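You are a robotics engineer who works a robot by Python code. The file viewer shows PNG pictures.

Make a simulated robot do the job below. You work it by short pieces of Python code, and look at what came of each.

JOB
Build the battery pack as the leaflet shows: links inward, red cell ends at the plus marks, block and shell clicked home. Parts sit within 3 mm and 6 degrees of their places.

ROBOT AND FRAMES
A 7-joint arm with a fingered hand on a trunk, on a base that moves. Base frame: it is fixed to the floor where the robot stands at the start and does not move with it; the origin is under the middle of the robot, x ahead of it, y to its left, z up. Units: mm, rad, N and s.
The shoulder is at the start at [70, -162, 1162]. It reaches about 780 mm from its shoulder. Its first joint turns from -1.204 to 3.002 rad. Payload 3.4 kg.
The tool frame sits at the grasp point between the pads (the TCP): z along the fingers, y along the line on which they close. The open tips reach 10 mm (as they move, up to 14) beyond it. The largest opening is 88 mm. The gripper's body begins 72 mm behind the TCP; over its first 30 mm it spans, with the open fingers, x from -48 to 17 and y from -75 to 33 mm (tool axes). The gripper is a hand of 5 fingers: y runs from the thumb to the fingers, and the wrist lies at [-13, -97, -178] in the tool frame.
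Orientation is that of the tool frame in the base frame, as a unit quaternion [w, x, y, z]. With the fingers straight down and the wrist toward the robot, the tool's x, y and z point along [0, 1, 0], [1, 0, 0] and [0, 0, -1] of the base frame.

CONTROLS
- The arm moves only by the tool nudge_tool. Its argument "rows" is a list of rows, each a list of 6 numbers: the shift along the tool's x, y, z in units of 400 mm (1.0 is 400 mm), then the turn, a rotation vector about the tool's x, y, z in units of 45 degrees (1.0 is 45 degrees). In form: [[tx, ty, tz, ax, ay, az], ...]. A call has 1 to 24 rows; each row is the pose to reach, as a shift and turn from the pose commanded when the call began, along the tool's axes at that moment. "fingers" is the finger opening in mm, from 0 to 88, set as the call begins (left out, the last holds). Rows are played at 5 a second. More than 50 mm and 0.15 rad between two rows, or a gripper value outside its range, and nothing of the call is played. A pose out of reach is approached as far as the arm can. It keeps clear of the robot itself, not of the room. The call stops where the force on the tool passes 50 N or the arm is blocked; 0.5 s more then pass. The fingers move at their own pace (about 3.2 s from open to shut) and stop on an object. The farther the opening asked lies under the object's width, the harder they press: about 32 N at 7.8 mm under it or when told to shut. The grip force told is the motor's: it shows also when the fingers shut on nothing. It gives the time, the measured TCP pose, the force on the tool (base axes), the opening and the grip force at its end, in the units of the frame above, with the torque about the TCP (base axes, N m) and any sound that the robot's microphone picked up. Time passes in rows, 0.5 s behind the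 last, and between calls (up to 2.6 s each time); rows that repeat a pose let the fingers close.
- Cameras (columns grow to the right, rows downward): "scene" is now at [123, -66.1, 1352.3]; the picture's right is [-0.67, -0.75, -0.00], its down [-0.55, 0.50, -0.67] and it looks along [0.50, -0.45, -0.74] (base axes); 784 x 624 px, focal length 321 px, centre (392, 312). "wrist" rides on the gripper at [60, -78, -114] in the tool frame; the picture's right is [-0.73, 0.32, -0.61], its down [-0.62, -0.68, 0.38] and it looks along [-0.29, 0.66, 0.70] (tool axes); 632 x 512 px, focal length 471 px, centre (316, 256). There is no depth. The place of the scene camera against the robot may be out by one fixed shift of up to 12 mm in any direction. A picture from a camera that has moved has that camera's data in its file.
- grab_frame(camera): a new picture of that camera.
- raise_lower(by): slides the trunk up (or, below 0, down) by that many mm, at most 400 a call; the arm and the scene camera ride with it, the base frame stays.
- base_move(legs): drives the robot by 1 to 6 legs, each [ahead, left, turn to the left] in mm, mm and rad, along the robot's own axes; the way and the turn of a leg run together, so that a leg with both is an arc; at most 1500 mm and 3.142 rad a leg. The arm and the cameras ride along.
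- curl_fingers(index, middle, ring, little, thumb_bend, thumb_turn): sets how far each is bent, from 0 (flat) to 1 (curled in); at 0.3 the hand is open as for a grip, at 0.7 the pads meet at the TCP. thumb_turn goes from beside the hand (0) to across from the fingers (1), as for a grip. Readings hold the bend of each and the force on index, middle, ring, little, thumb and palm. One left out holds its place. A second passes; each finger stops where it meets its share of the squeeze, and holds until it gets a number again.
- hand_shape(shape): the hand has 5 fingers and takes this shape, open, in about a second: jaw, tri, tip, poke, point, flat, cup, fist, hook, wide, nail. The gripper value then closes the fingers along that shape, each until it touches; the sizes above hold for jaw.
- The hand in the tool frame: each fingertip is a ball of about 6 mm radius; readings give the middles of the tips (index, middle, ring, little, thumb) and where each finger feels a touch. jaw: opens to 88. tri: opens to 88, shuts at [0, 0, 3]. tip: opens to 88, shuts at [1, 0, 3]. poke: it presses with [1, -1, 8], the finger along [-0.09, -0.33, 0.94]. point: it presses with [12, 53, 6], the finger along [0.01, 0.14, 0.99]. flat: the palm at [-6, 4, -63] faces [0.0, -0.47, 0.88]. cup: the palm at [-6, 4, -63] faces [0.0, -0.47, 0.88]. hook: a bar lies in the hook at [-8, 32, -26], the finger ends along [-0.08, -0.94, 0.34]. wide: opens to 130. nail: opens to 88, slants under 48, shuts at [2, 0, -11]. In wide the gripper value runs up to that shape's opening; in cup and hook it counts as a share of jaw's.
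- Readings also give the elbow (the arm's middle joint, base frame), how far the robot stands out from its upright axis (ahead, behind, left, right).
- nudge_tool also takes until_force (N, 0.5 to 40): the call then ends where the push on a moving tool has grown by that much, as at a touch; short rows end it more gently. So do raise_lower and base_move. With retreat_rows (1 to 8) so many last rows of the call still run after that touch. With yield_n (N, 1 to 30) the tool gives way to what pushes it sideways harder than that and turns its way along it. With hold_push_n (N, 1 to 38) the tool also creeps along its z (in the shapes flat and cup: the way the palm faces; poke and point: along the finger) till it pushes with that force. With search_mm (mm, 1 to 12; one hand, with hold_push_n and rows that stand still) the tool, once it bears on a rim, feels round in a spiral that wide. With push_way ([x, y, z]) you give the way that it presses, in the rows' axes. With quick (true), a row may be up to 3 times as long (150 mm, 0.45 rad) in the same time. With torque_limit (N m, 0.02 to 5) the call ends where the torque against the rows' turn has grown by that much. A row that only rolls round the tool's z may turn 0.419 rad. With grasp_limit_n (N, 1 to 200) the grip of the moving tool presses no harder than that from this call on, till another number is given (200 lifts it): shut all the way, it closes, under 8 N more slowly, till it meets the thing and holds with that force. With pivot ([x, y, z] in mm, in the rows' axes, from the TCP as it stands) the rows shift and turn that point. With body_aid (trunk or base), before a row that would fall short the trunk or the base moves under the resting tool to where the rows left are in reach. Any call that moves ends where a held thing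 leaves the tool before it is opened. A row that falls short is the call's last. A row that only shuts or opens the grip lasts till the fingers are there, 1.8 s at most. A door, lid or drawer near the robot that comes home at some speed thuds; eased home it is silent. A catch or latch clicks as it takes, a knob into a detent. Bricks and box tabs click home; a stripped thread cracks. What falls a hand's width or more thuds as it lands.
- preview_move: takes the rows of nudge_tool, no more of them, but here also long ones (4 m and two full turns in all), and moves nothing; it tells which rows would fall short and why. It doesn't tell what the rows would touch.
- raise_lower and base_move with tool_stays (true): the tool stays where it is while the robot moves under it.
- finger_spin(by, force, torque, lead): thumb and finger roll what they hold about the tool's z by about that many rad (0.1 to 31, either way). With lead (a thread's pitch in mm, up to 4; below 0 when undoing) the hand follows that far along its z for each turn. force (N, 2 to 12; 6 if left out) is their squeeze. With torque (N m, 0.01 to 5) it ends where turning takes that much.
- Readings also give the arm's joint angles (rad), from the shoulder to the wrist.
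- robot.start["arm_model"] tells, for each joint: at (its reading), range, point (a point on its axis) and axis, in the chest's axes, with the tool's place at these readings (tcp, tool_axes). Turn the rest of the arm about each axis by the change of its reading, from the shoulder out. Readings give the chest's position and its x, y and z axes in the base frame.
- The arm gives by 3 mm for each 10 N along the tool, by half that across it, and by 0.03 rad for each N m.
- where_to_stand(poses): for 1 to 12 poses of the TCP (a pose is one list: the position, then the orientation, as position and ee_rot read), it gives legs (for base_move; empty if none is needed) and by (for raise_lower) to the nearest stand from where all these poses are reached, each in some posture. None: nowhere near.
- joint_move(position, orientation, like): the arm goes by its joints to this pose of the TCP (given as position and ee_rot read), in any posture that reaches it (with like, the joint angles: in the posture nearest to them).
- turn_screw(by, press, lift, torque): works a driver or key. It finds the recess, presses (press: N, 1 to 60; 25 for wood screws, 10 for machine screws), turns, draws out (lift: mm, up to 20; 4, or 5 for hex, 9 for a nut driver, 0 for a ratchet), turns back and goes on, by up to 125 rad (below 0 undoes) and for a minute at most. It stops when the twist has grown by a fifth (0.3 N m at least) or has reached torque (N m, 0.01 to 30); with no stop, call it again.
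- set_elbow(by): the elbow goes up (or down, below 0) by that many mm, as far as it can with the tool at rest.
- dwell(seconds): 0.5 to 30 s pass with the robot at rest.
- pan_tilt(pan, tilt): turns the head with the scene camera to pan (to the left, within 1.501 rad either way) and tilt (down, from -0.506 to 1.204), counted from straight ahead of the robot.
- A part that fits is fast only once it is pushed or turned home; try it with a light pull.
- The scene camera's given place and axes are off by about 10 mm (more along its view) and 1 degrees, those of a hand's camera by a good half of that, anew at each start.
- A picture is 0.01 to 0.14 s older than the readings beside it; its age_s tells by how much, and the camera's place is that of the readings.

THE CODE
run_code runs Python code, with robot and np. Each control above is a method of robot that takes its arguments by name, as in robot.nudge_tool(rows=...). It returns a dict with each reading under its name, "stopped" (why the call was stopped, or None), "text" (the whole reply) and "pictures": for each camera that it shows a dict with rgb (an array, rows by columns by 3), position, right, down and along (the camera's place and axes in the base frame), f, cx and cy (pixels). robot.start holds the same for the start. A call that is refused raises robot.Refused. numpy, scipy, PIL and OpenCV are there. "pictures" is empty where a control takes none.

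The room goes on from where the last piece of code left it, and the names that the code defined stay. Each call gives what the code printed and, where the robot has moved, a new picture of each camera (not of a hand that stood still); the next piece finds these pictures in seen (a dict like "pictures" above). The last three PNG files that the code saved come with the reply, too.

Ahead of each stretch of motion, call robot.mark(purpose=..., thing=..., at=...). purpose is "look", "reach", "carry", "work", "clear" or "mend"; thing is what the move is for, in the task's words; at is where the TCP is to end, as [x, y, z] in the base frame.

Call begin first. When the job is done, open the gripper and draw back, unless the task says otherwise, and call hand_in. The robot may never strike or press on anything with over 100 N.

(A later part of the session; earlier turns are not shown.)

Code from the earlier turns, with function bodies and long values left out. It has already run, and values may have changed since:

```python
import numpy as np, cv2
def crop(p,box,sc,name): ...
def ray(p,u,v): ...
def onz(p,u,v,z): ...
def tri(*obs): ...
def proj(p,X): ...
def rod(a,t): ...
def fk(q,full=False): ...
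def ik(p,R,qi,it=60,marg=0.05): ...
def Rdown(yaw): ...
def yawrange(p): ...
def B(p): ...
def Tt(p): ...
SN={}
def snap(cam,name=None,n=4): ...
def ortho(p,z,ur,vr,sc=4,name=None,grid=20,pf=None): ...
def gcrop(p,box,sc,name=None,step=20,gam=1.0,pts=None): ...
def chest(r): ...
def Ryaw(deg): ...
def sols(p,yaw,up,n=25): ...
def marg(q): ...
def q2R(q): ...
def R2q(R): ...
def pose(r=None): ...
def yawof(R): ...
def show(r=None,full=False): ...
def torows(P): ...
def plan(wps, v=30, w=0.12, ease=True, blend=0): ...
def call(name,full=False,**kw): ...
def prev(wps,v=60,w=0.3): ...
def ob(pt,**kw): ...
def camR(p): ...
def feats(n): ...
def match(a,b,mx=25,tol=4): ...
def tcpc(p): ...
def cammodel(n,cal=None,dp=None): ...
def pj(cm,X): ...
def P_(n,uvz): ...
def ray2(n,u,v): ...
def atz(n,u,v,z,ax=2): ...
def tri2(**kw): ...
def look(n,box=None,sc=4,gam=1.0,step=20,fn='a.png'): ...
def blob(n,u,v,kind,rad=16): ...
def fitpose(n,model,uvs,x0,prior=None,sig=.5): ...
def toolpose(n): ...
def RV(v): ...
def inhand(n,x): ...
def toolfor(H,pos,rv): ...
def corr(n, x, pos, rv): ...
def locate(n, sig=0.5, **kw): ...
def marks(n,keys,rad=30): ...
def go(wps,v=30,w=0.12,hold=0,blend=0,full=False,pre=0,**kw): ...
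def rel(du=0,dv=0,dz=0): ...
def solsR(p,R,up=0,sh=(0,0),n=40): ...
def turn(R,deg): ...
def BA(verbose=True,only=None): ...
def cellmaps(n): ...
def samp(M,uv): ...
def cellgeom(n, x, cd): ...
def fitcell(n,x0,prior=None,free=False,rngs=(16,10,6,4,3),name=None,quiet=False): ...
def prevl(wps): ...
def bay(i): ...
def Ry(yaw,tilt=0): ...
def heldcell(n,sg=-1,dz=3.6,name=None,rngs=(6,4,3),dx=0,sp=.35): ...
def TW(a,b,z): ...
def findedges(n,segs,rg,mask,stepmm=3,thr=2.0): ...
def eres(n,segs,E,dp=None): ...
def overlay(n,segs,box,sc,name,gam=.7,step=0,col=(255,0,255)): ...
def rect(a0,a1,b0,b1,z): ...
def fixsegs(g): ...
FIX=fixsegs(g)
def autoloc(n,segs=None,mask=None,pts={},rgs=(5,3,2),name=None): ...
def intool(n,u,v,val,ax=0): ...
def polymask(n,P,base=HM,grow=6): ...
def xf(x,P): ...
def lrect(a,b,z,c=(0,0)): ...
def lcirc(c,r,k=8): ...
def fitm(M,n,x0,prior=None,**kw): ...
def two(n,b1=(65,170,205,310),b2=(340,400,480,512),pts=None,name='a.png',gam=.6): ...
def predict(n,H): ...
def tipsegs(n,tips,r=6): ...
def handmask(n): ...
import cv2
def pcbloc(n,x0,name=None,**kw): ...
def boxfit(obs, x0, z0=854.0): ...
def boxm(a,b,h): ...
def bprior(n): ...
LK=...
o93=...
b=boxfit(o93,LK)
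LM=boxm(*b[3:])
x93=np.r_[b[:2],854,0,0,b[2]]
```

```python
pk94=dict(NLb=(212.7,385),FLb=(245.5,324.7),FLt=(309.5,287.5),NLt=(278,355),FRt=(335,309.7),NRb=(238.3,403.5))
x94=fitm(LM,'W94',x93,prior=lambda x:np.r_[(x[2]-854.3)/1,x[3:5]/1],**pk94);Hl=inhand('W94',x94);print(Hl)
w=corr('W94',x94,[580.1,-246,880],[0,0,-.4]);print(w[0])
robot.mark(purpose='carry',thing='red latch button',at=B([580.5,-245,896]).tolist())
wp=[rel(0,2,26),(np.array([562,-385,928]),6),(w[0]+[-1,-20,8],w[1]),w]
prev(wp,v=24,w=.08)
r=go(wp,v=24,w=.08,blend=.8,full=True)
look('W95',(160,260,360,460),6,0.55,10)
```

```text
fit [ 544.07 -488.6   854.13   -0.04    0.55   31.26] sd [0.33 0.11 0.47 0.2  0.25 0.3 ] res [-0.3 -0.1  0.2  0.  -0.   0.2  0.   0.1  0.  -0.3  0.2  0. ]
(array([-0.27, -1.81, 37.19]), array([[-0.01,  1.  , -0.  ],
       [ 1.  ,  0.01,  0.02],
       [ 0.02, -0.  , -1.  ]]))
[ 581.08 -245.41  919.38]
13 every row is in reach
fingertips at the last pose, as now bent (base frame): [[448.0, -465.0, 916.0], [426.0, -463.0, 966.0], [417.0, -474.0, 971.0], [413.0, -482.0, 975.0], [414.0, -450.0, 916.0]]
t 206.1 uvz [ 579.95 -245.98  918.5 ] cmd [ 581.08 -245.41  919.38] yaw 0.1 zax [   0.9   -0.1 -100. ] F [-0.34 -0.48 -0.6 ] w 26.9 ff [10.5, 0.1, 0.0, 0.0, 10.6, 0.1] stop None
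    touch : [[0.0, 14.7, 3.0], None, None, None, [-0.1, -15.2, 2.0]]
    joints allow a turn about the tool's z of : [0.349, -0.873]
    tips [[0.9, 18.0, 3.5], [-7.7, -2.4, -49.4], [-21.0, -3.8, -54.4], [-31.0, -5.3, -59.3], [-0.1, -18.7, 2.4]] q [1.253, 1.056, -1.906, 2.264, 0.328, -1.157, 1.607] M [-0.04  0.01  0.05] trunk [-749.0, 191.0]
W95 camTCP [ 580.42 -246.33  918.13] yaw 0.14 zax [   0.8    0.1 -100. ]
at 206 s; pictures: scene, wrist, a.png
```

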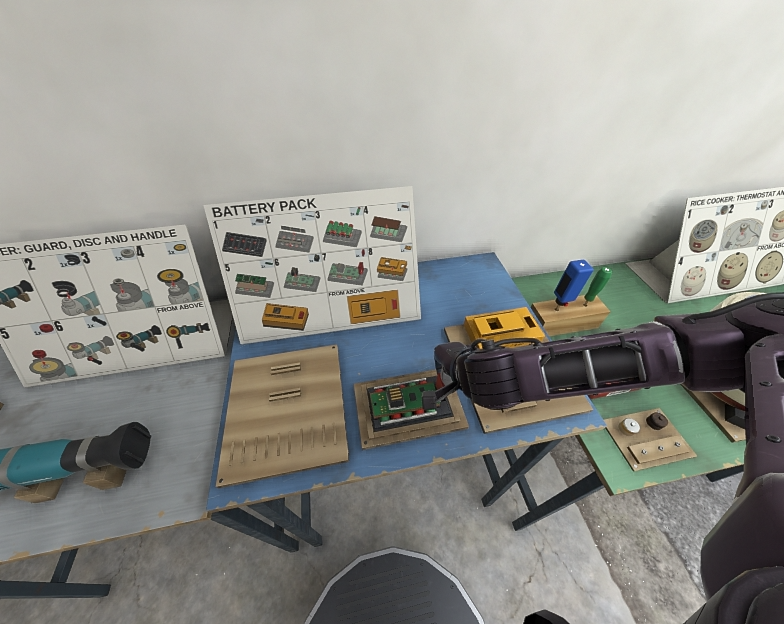

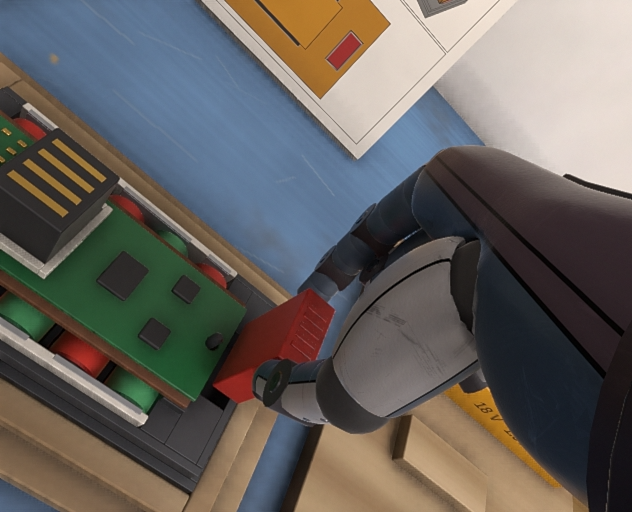

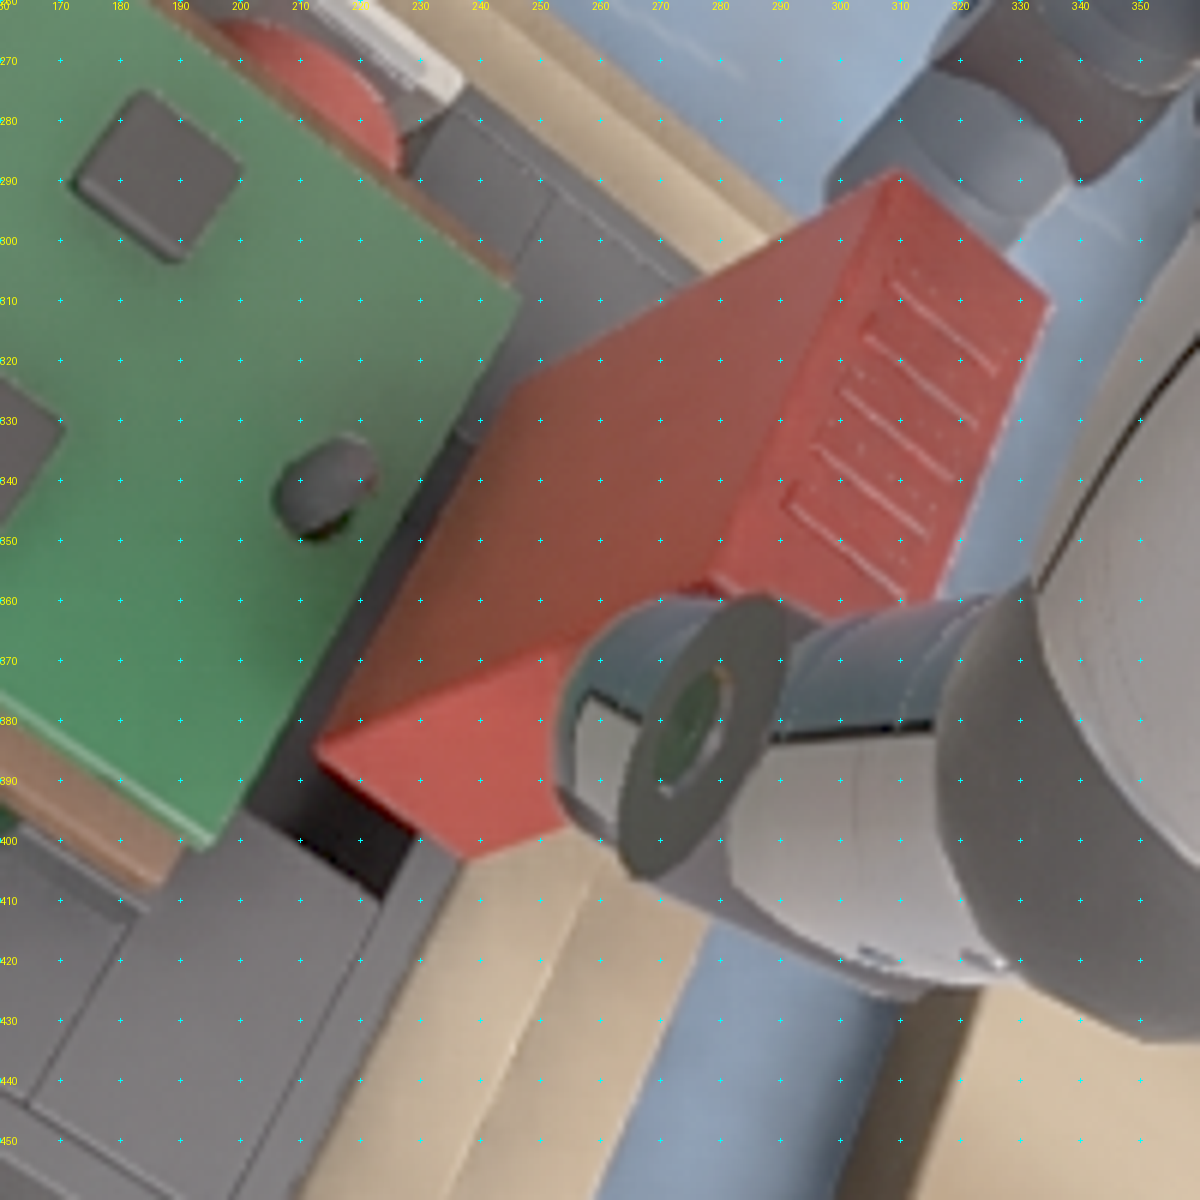

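```python
m=polymask('W95',np.array([TW(a,b,z) for a,b in((25,61),(-25,61),(-25,-61),(25,-61)) for z in(881,)]),handmask('W95'))
cv2.fillPoly(m,[np.array([(0,165),(60,120),(125,180),(50,280),(0,250)],np.int32),np.array([(205,385),(245,318),(310,282),(340,310),(238,410)],np.int32)],1)
autoloc('W95',FIX,m,name='a.png')
pk95=dict(NLb=(211.8,384.7),FLb=(245.3,324.7),FLt=(309.5,287.5),NLt=(278,355.8),FRt=(335.2,309.9),NRb=(237.7,403.5))
x95=fitm(LM,'W95',predict('W95',Hl),prior=lambda x:np.r_[(inhand('W95',x)[0][2]-37.4)/.4],**pk95)
print(atz('W95',223.7,410.5,871.7),atz('W95',200.5,394.5,871.7),atz('W95',235.5,331.5,871.7))
print(atz('W95',195.7,401,881.5),atz('W95',247,309,881.5))
print(xf(x95,np.array([LM[k] for k in('NLb','NRb','FLb','FRb')])))
```

```text
loc W95 [0.89 0.39 1.01] [-0.03  0.    0.05] inl 114 / 121 pts [] TCP [ 581.32 -245.95  919.14]
fit [ 579.74 -246.    881.94    0.53    0.32   -0.25] sd [0.21 0.16 0.32 0.22 0.23 0.3 ] res [ 0.   0.1 -0.  -0.2  0.   0.5  0.  -0.3 -0.2 -0.1  0.1 -0.1]
[ 564.22 -252.24  871.7 ] [ 564.21 -240.88  871.7 ] [ 595.05 -240.73  871.7 ]
[ 557.24 -237.54  881.5 ] [ 600.99 -237.32  881.5 ]
[[ 565.25 -239.68  882.08]
 [ 565.2  -252.19  881.97]
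 [ 594.27 -239.81  881.92]
 [ 594.22 -252.31  881.81]]
at 206 s; pictures: a.png
```

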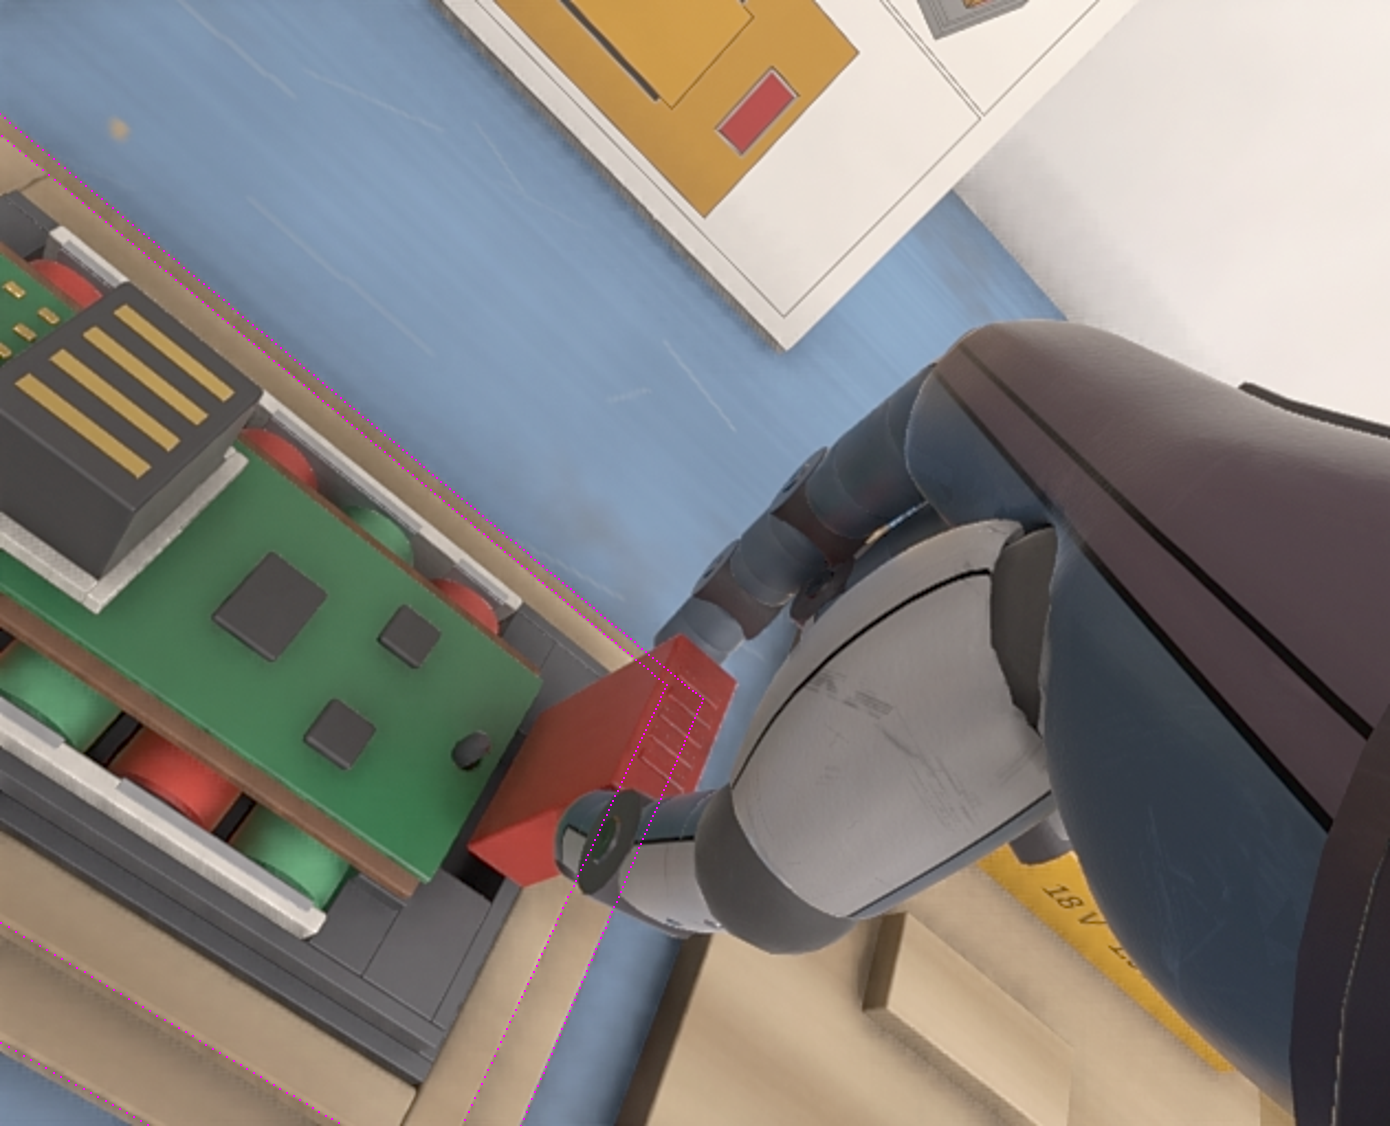

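```python
w=corr('W95',x95,[579.65,-245.1,876],[0.1,0,-.35])
r=go([w,(w[0]+[0,0,-20],w[1])],v=3.5,until_force=3,full=True)
look('W96',(160,260,360,460),6,0.55,10)
```

```text
t 207.7 uvz [ 580.27 -243.98  909.2 ] cmd [ 580.79 -244.24  910.22] yaw 0.1 zax [   1.8   -0.9 -100. ] F [0.19 0.3  0.6 ] w 26.8 ff [10.8, 0.0, 0.0, 0.1, 11.4, 0.1] stop stopped in row 5: the force on the tool changed by as much as was asked; the commanded pose now lies on the row's line, as far along as the tool got
    touch : [[-0.3, 15.2, 2.3], None, None, None, [0.5, -15.1, 2.0]]
    joints allow a turn about the tool's z of : [0.349, -1.047]
    stopped in row 5 : the force on the tool changed by as much as was asked; the commanded pose now lies on the row's line, as far along as the tool got
    tips [[0.9, 18.0, 3.5], [-7.7, -2.4, -49.4], [-21.0, -3.8, -54.4], [-31.0, -5.3, -59.3], [-0.1, -18.7, 2.4]] q [1.225, 1.038, -1.906, 2.246, 0.293, -1.166, 1.62] M [0.02 0.04 0.04] trunk [-749.0, 191.0]
W96 camTCP [ 580.83 -246.    909.25] yaw 0.11 zax [   1.6   -1.2 -100. ]
at 208 s; pictures: scene, wrist, a.png
```

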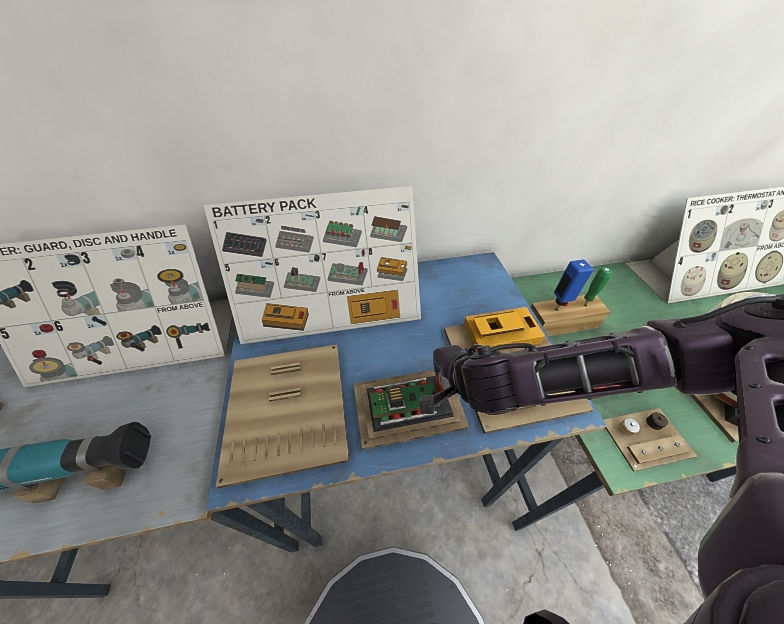

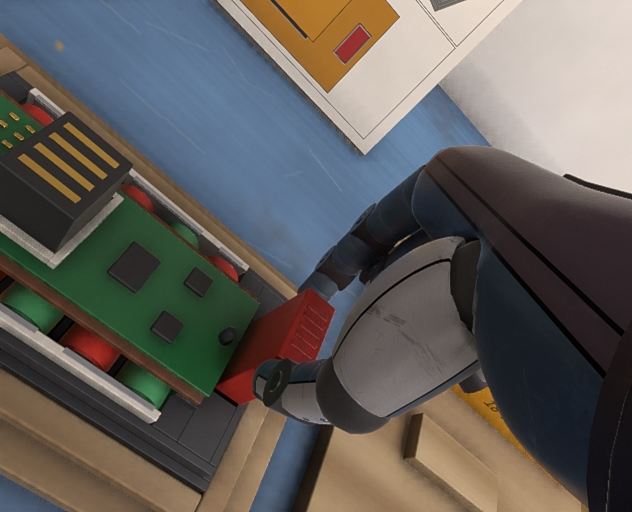

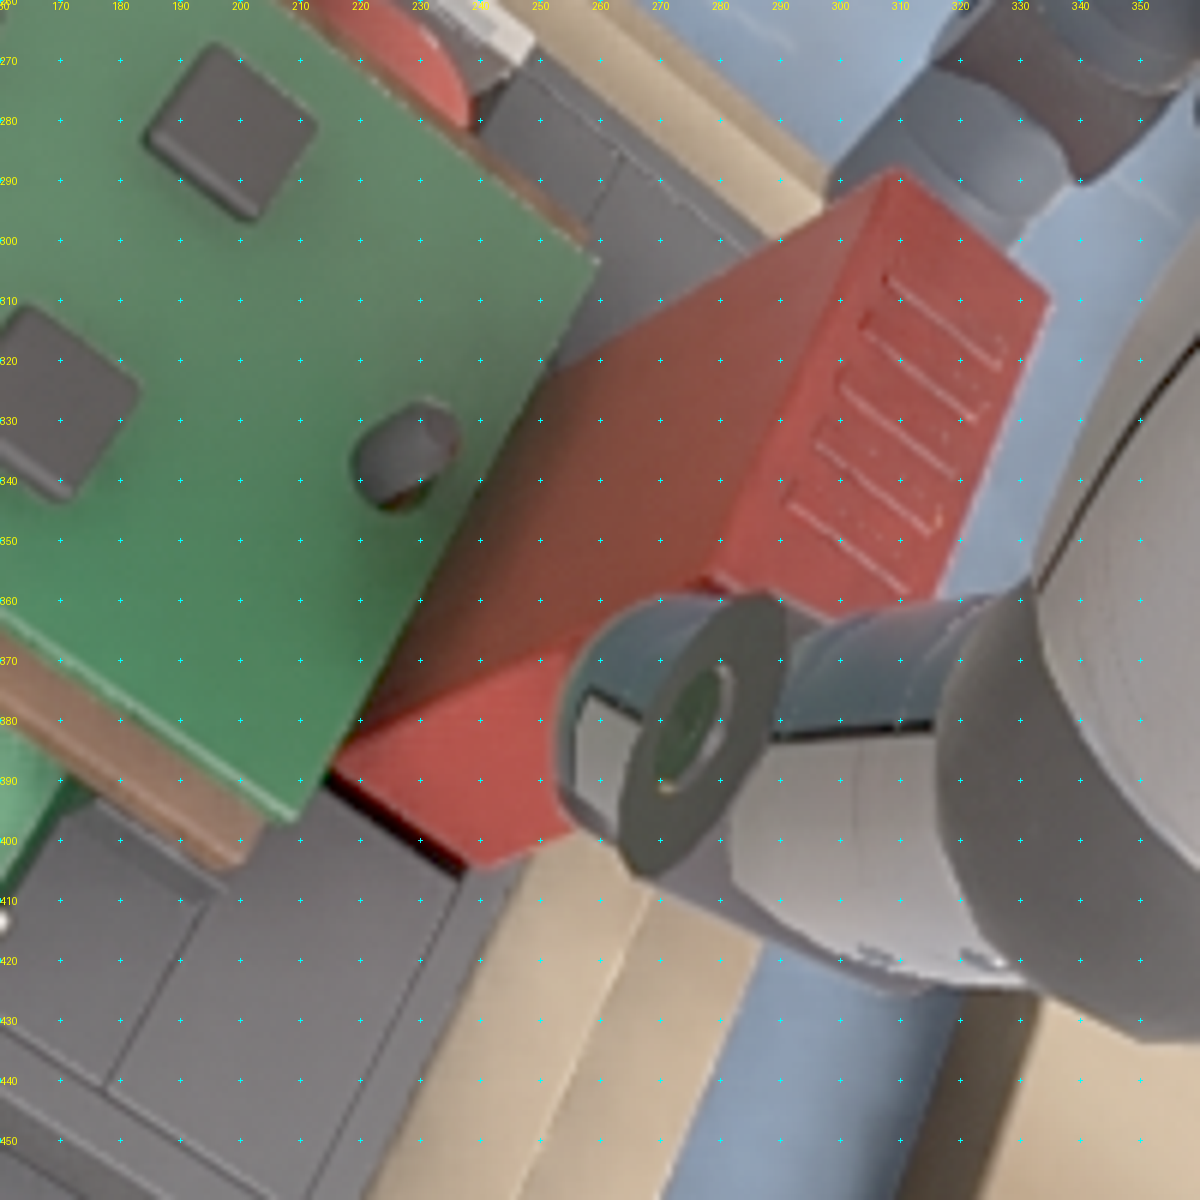

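```python
m=polymask('W96',np.array([TW(a,b,881) for a,b in((25,61),(-25,61),(-25,-61),(25,-61))]),handmask('W96'))
cv2.fillPoly(m,[np.array([(0,165),(65,105),(140,170),(55,275),(0,250)],np.int32),np.array([(205,385),(245,318),(310,282),(340,310),(238,410)],np.int32)],1)
autoloc('W96',FIX,m)
pk96=dict(NLb=(214.3,386.8),FLt=(309.3,287.3),NLt=(278,355.5),FRt=(335.2,309.7),NRb=(240.2,405.5))
x96=fitm(LM,'W96',predict('W96',Hl),prior=lambda x:np.r_[(inhand('W96',x)[0][2]-37.3)/.4],**pk96)
print(atz('W96',236.7,407,871.7),atz('W96',209,397.3,881.5),atz('W96',260,303.3,881.5))
print(xf(x96,np.array([LM[k] for k in('NLb','NRb','FLb','FRb')])))
```

```text
loc W96 [0.12 1.32 1.27] [-0.02 -0.    0.04] inl 127 / 134 pts [] TCP [ 580.94 -244.68  910.53]
fit [ 579.49 -246.33  873.39   -1.74    0.23   -0.28] sd [0.22 0.21 0.32 0.27 0.28 0.36] res [-0.3  0.1 -0.1  0.7  0.  -0.2  0.  -0.3  0.2 -0.2]
[ 564.44 -252.25  871.7 ] [ 557.18 -237.42  881.5 ] [ 601.12 -237.47  881.5 ]
[[ 565.01 -240.01  873.26]
 [ 564.95 -252.51  873.64]
 [ 594.03 -240.15  873.14]
 [ 593.97 -252.66  873.52]]
at 208 s; pictures: none, as the robot has not moved
```

```python
w=corr('W96',x96,[579.4,-244.85,874],[0,0,-.35])
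r=go([w,(w[0]+[0,0,-17.5],w[1])],v=3,w=.015,until_force=3,full=True)
look('W97',(160,260,360,460),6,0.55,10)
```

```text
t 210.2 uvz [ 579.14 -244.15  895.9 ] cmd [ 580.55 -243.88  897.8 ] yaw -0.1 zax [   2.1    1.7 -100. ] F [ 0.01 -0.76  1.7 ] w 26.8 ff [11.3, 0.1, 0.0, 0.0, 11.0, 0.1] stop stopped in row 9: the force on the tool changed by as much as was asked; the commanded pose now lies on the row's line, as far along as the tool got
    touch : [[0.4, 15.1, 2.4], None, None, None, [0.1, -15.3, 1.8]]
    joints allow a turn about the tool's z of : [0.349, -0.873]
    stopped in row 9 : the force on the tool changed by as much as was asked; the commanded pose now lies on the row's line, as far along as the tool got
    tips [[0.9, 18.0, 3.5], [-7.7, -2.4, -49.4], [-21.0, -3.8, -54.4], [-31.0, -5.3, -59.3], [-0.1, -18.7, 2.4]] q [1.176, 1.038, -1.901, 2.213, 0.244, -1.119, 1.649] M [0.03 0.01 0.06] trunk [-749.0, 191.0]
W97 camTCP [ 580.   -245.56  896.76] yaw -0.04 zax [   2.     1.6 -100. ]
at 210 s; pictures: scene, wrist, a.png
```

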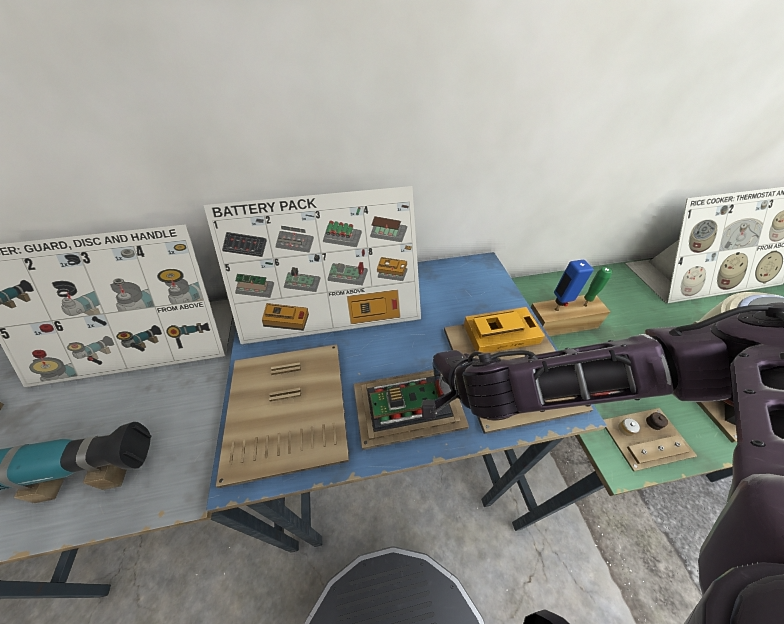

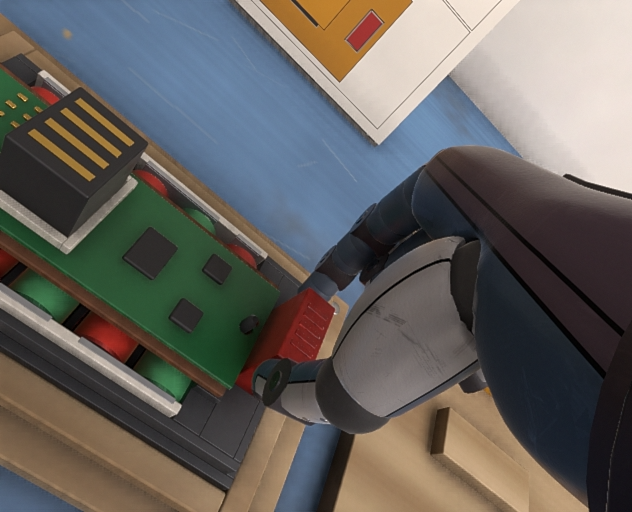

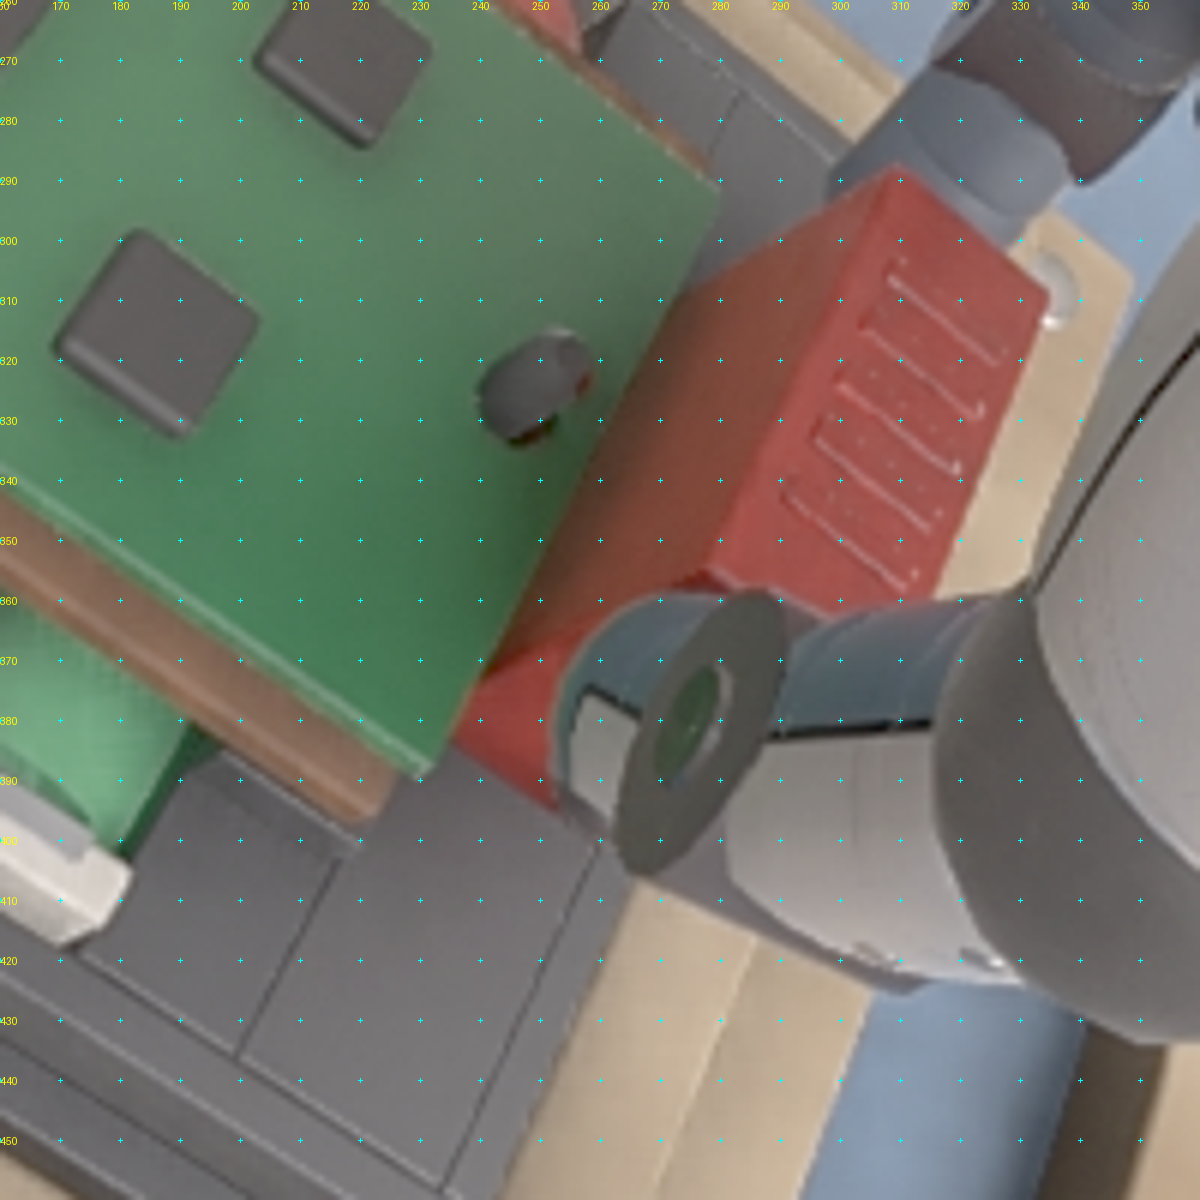

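```python
def boxsegs(u0,u1,v0,v1,z):
    Q=[np.array(p,float) for p in((u0,v0,z),(u1,v0,z),(u1,v1,z),(u0,v1,z))];return [(Q[i],Q[(i+1)%4]) for i in range(4)]
autoloc('W64',FIX,polymask('W64',np.array([TW(a,b,879) for a,b in((25,61),(-25,61),(-25,-61),(25,-61))]),handmask('W64')))
S=boxsegs(564.5,595.3,-238.2,-252.6,857.8)+boxsegs(564.5,595.3,-238.2,-252.6,871.7)
overlay('W64',S,(120,325,230,435),8,'a.png',gam=.4,step=10);overlay('W46',S,(135,335,245,445),8,'b.png',gam=.4,step=10)
m=polymask('W97',np.array([TW(a,b,881) for a,b in((25,61),(-25,61),(-25,-61),(25,-61))]),handmask('W97'))
cv2.fillPoly(m,[np.array([(0,140),(80,80),(155,145),(70,255),(0,220)],np.int32),np.array([(205,385),(245,318),(310,282),(340,310),(238,410)],np.int32)],1)
autoloc('W97',FIX,m)
pk97=dict(FLt=(309.3,287),NLt=(277.5,354.7),FRt=(335.2,309.3))
print(fitm(LM,'W97',predict('W97',Hl),prior=lambda x:np.r_[(inhand('W97',x)[0][2]-37.1)/.4,x[3:5]/1],**pk97))
print(atz('W97',232,389,881.5),atz('W97',280,291.3,881.5))
```

```text
loc W64 [0.51 0.44 0.26] [-0.01  0.    0.03] inl 114 / 116 pts [] TCP [ 595.44 -261.01  925.91]
loc W97 [ 0.28  1.14 -0.13] [-0.02  0.01  0.04] inl 107 / 116 pts [] TCP [ 580.28 -244.42  896.63]
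fit [ 579.23 -244.55  859.57    0.21   -0.33   -0.65] sd [0.56 0.69 0.38 0.85 0.55 0.38] res [-0.   0.4  0.  -0.1 -0.  -0.2]
[ 579.23 -244.55  859.57    0.21   -0.33   -0.65]
[ 557.25 -237.58  881.5 ] [ 601.06 -237.07  881.5 ]
at 210 s; pictures: a.png, b.png
```

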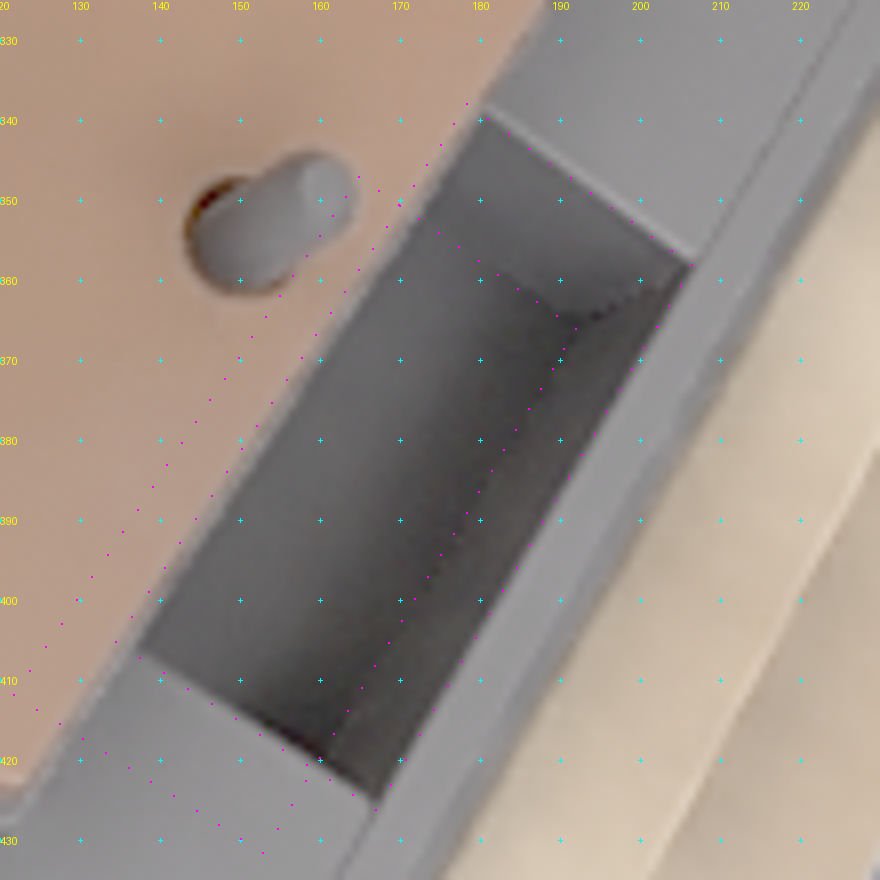

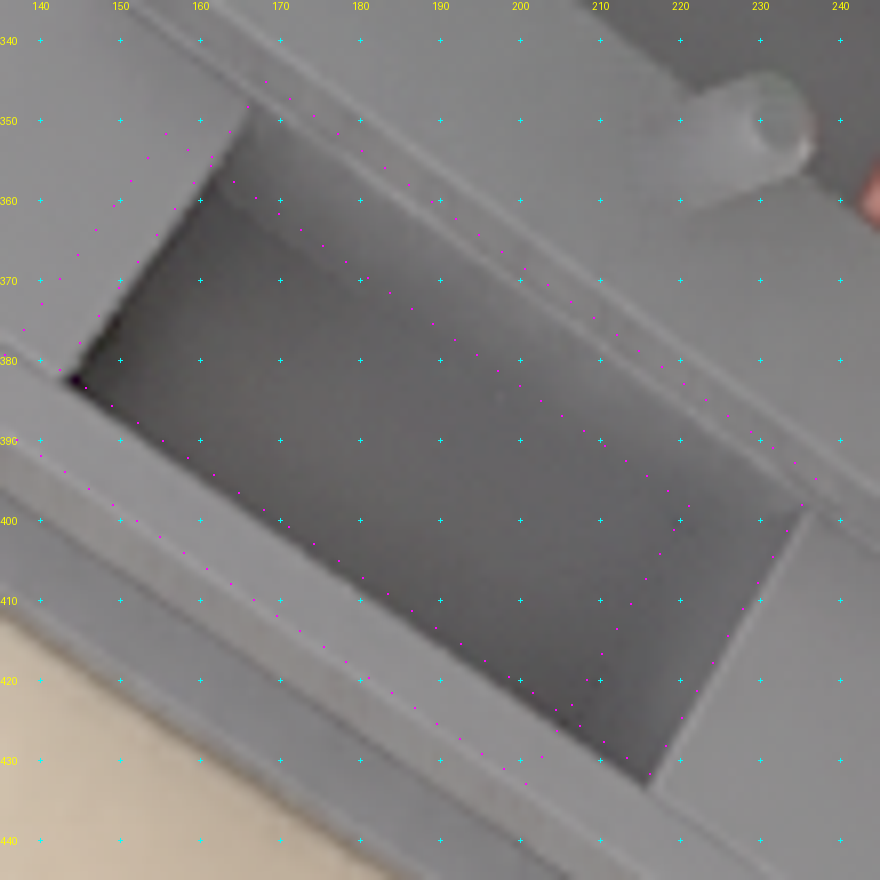

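```python
robot.mark(purpose='clear',thing='red latch button',at=B([590,-260,935]).tolist())
r=go([rel(.2,-.4,0)],fingers=44)
look('W98',(160,260,360,460),5,0.55,10,'c.png')
gcrop(SN['W84'],(0,0,360,290),4,'a.png',20,.8);gcrop(SN['W93'],(270,55,450,235),7,'b.png',10,.8)
```

```text
t 211.7 uvz [ 577.   -244.99  895.5 ] cmd [ 580.75 -244.28  897.8 ] yaw -0.1 zax [   2.1    1.7 -100. ] F [ 0.42 -0.47  0.3 ] w 44.0 ff [0.0, 0.1, 0.1, 0.0, 0.1, 0.1] stop None
    joints allow a turn about the tool's z of : [0.349, -0.873]
W98 camTCP [ 579.69 -244.97  895.09] yaw -0.07 zax [   2.     1.6 -100. ]
at 212 s; pictures: scene, wrist, c.png, a.png, b.png
```

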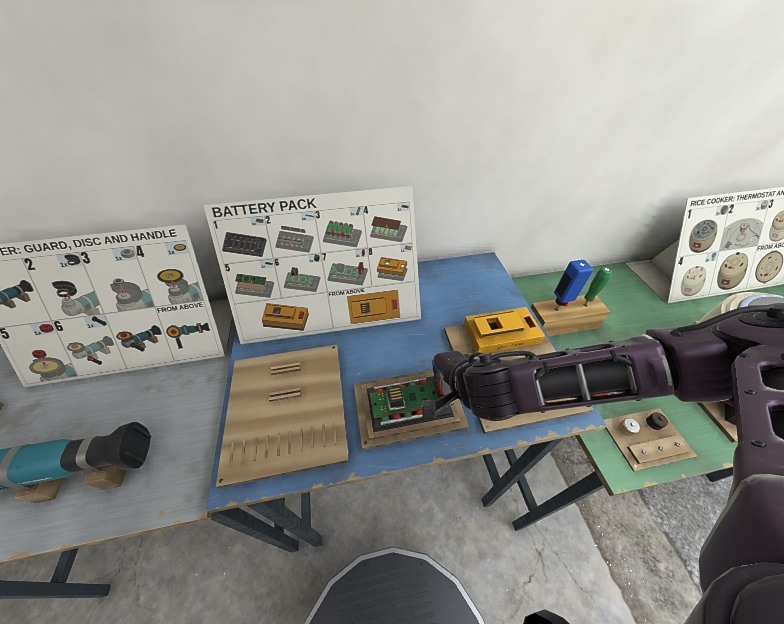

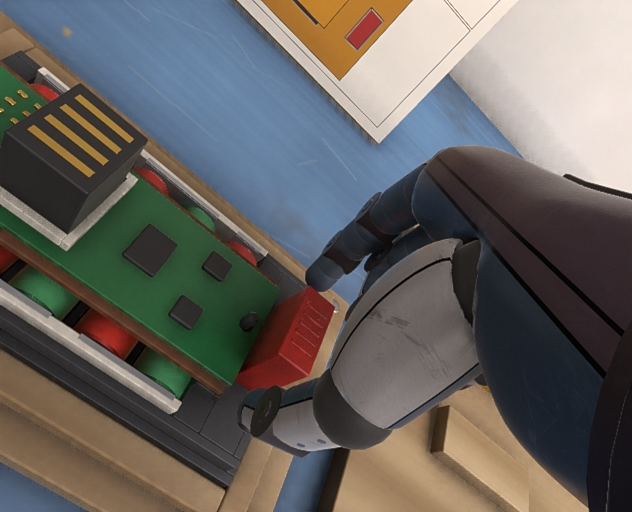

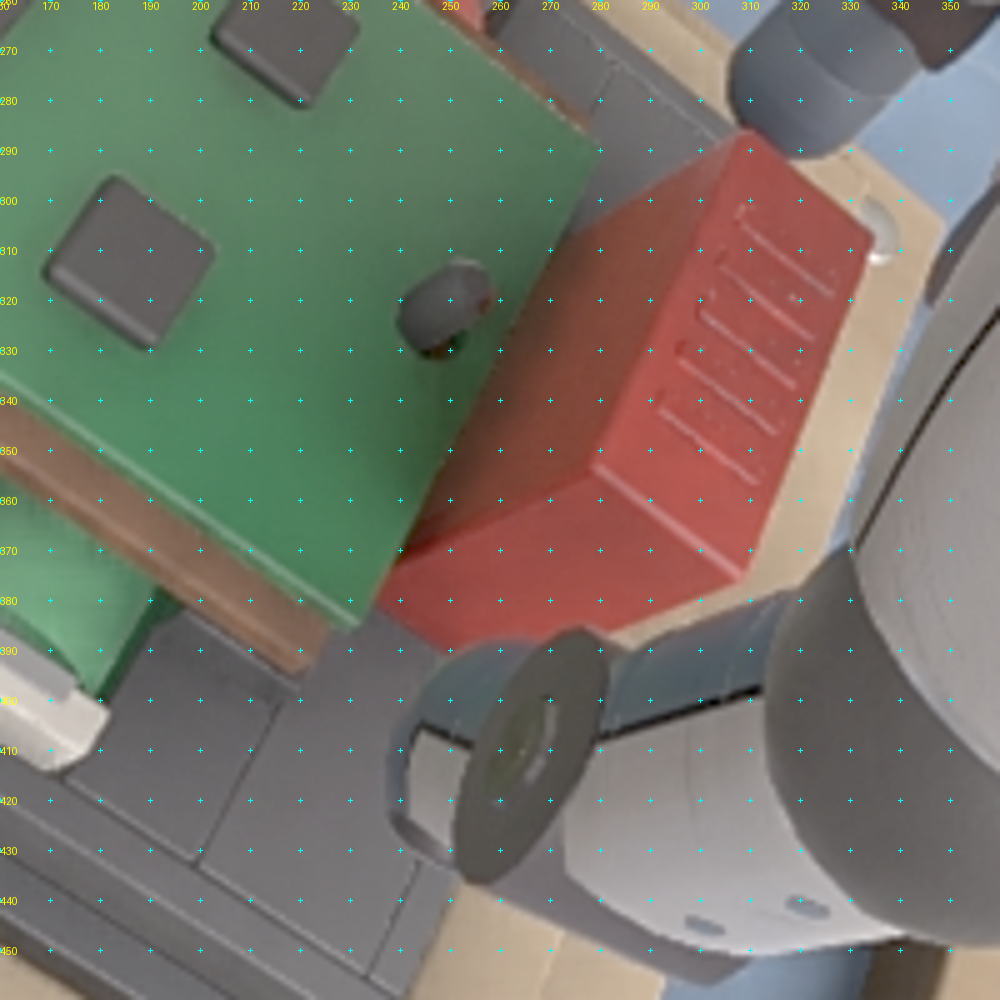

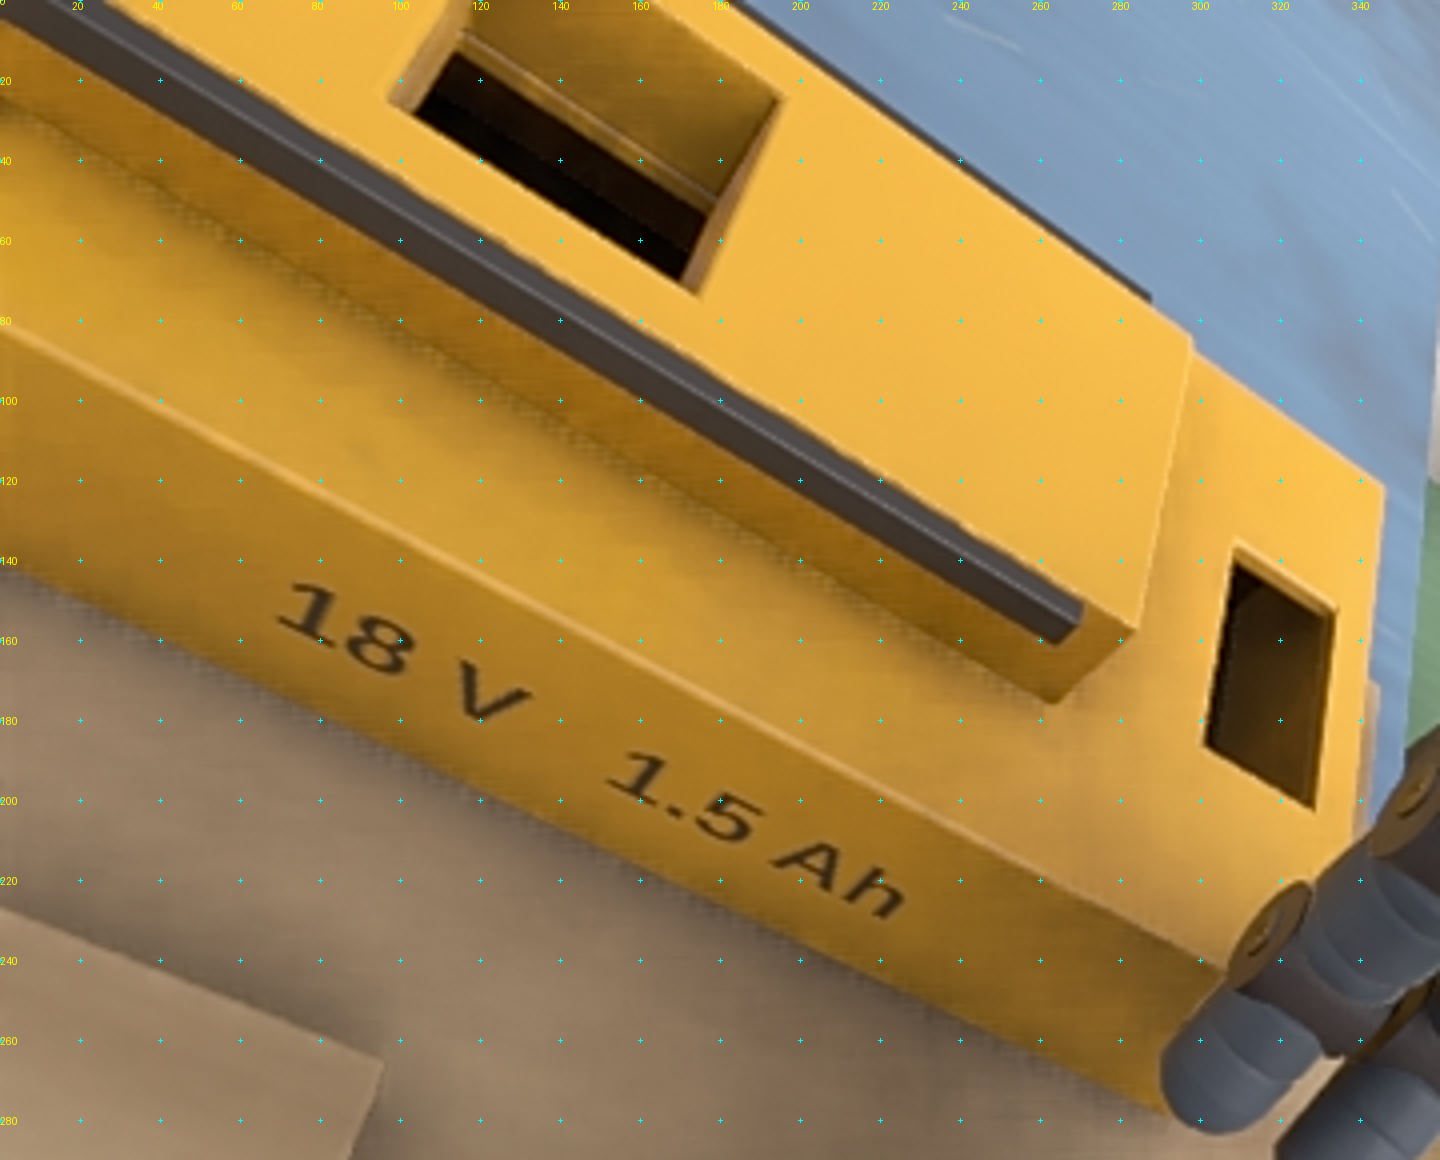

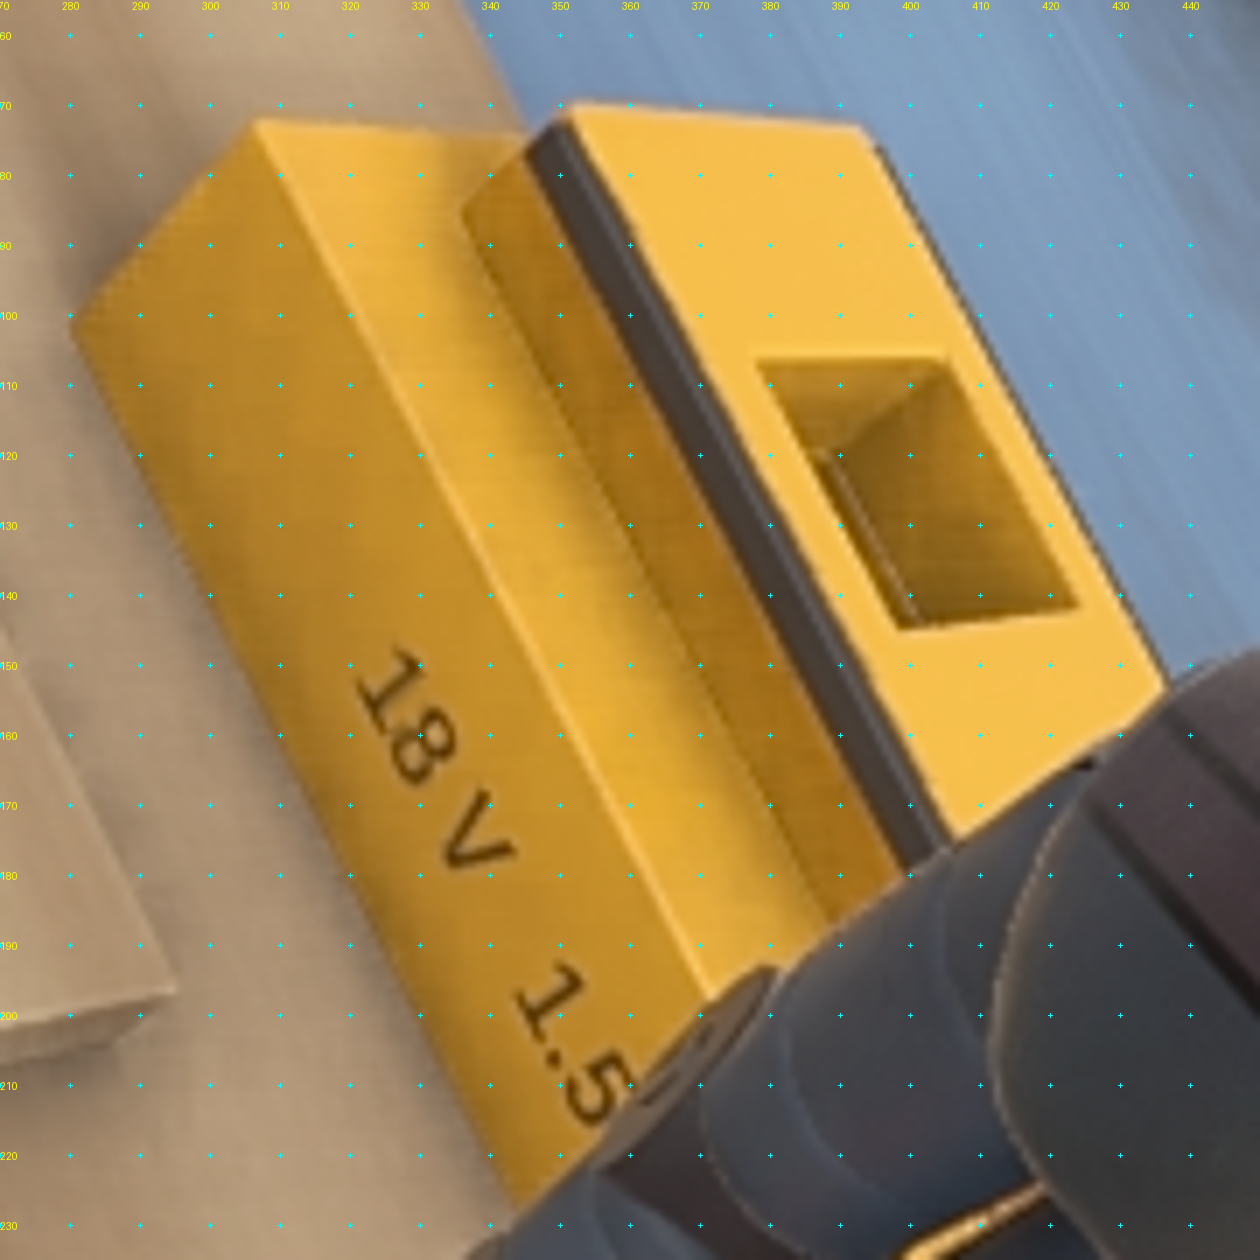

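```python
gcrop(SN['W73'],(230,110,410,260),7,'a.png',10,.9);gcrop(SN['W85'],(250,20,400,200),7,'b.png',10,.9);gcrop(SN['S84'],(455,298,555,362),14,'c.png',10,.9)
```

```text
at 212 s; pictures: a.png, b.png, c.png
```

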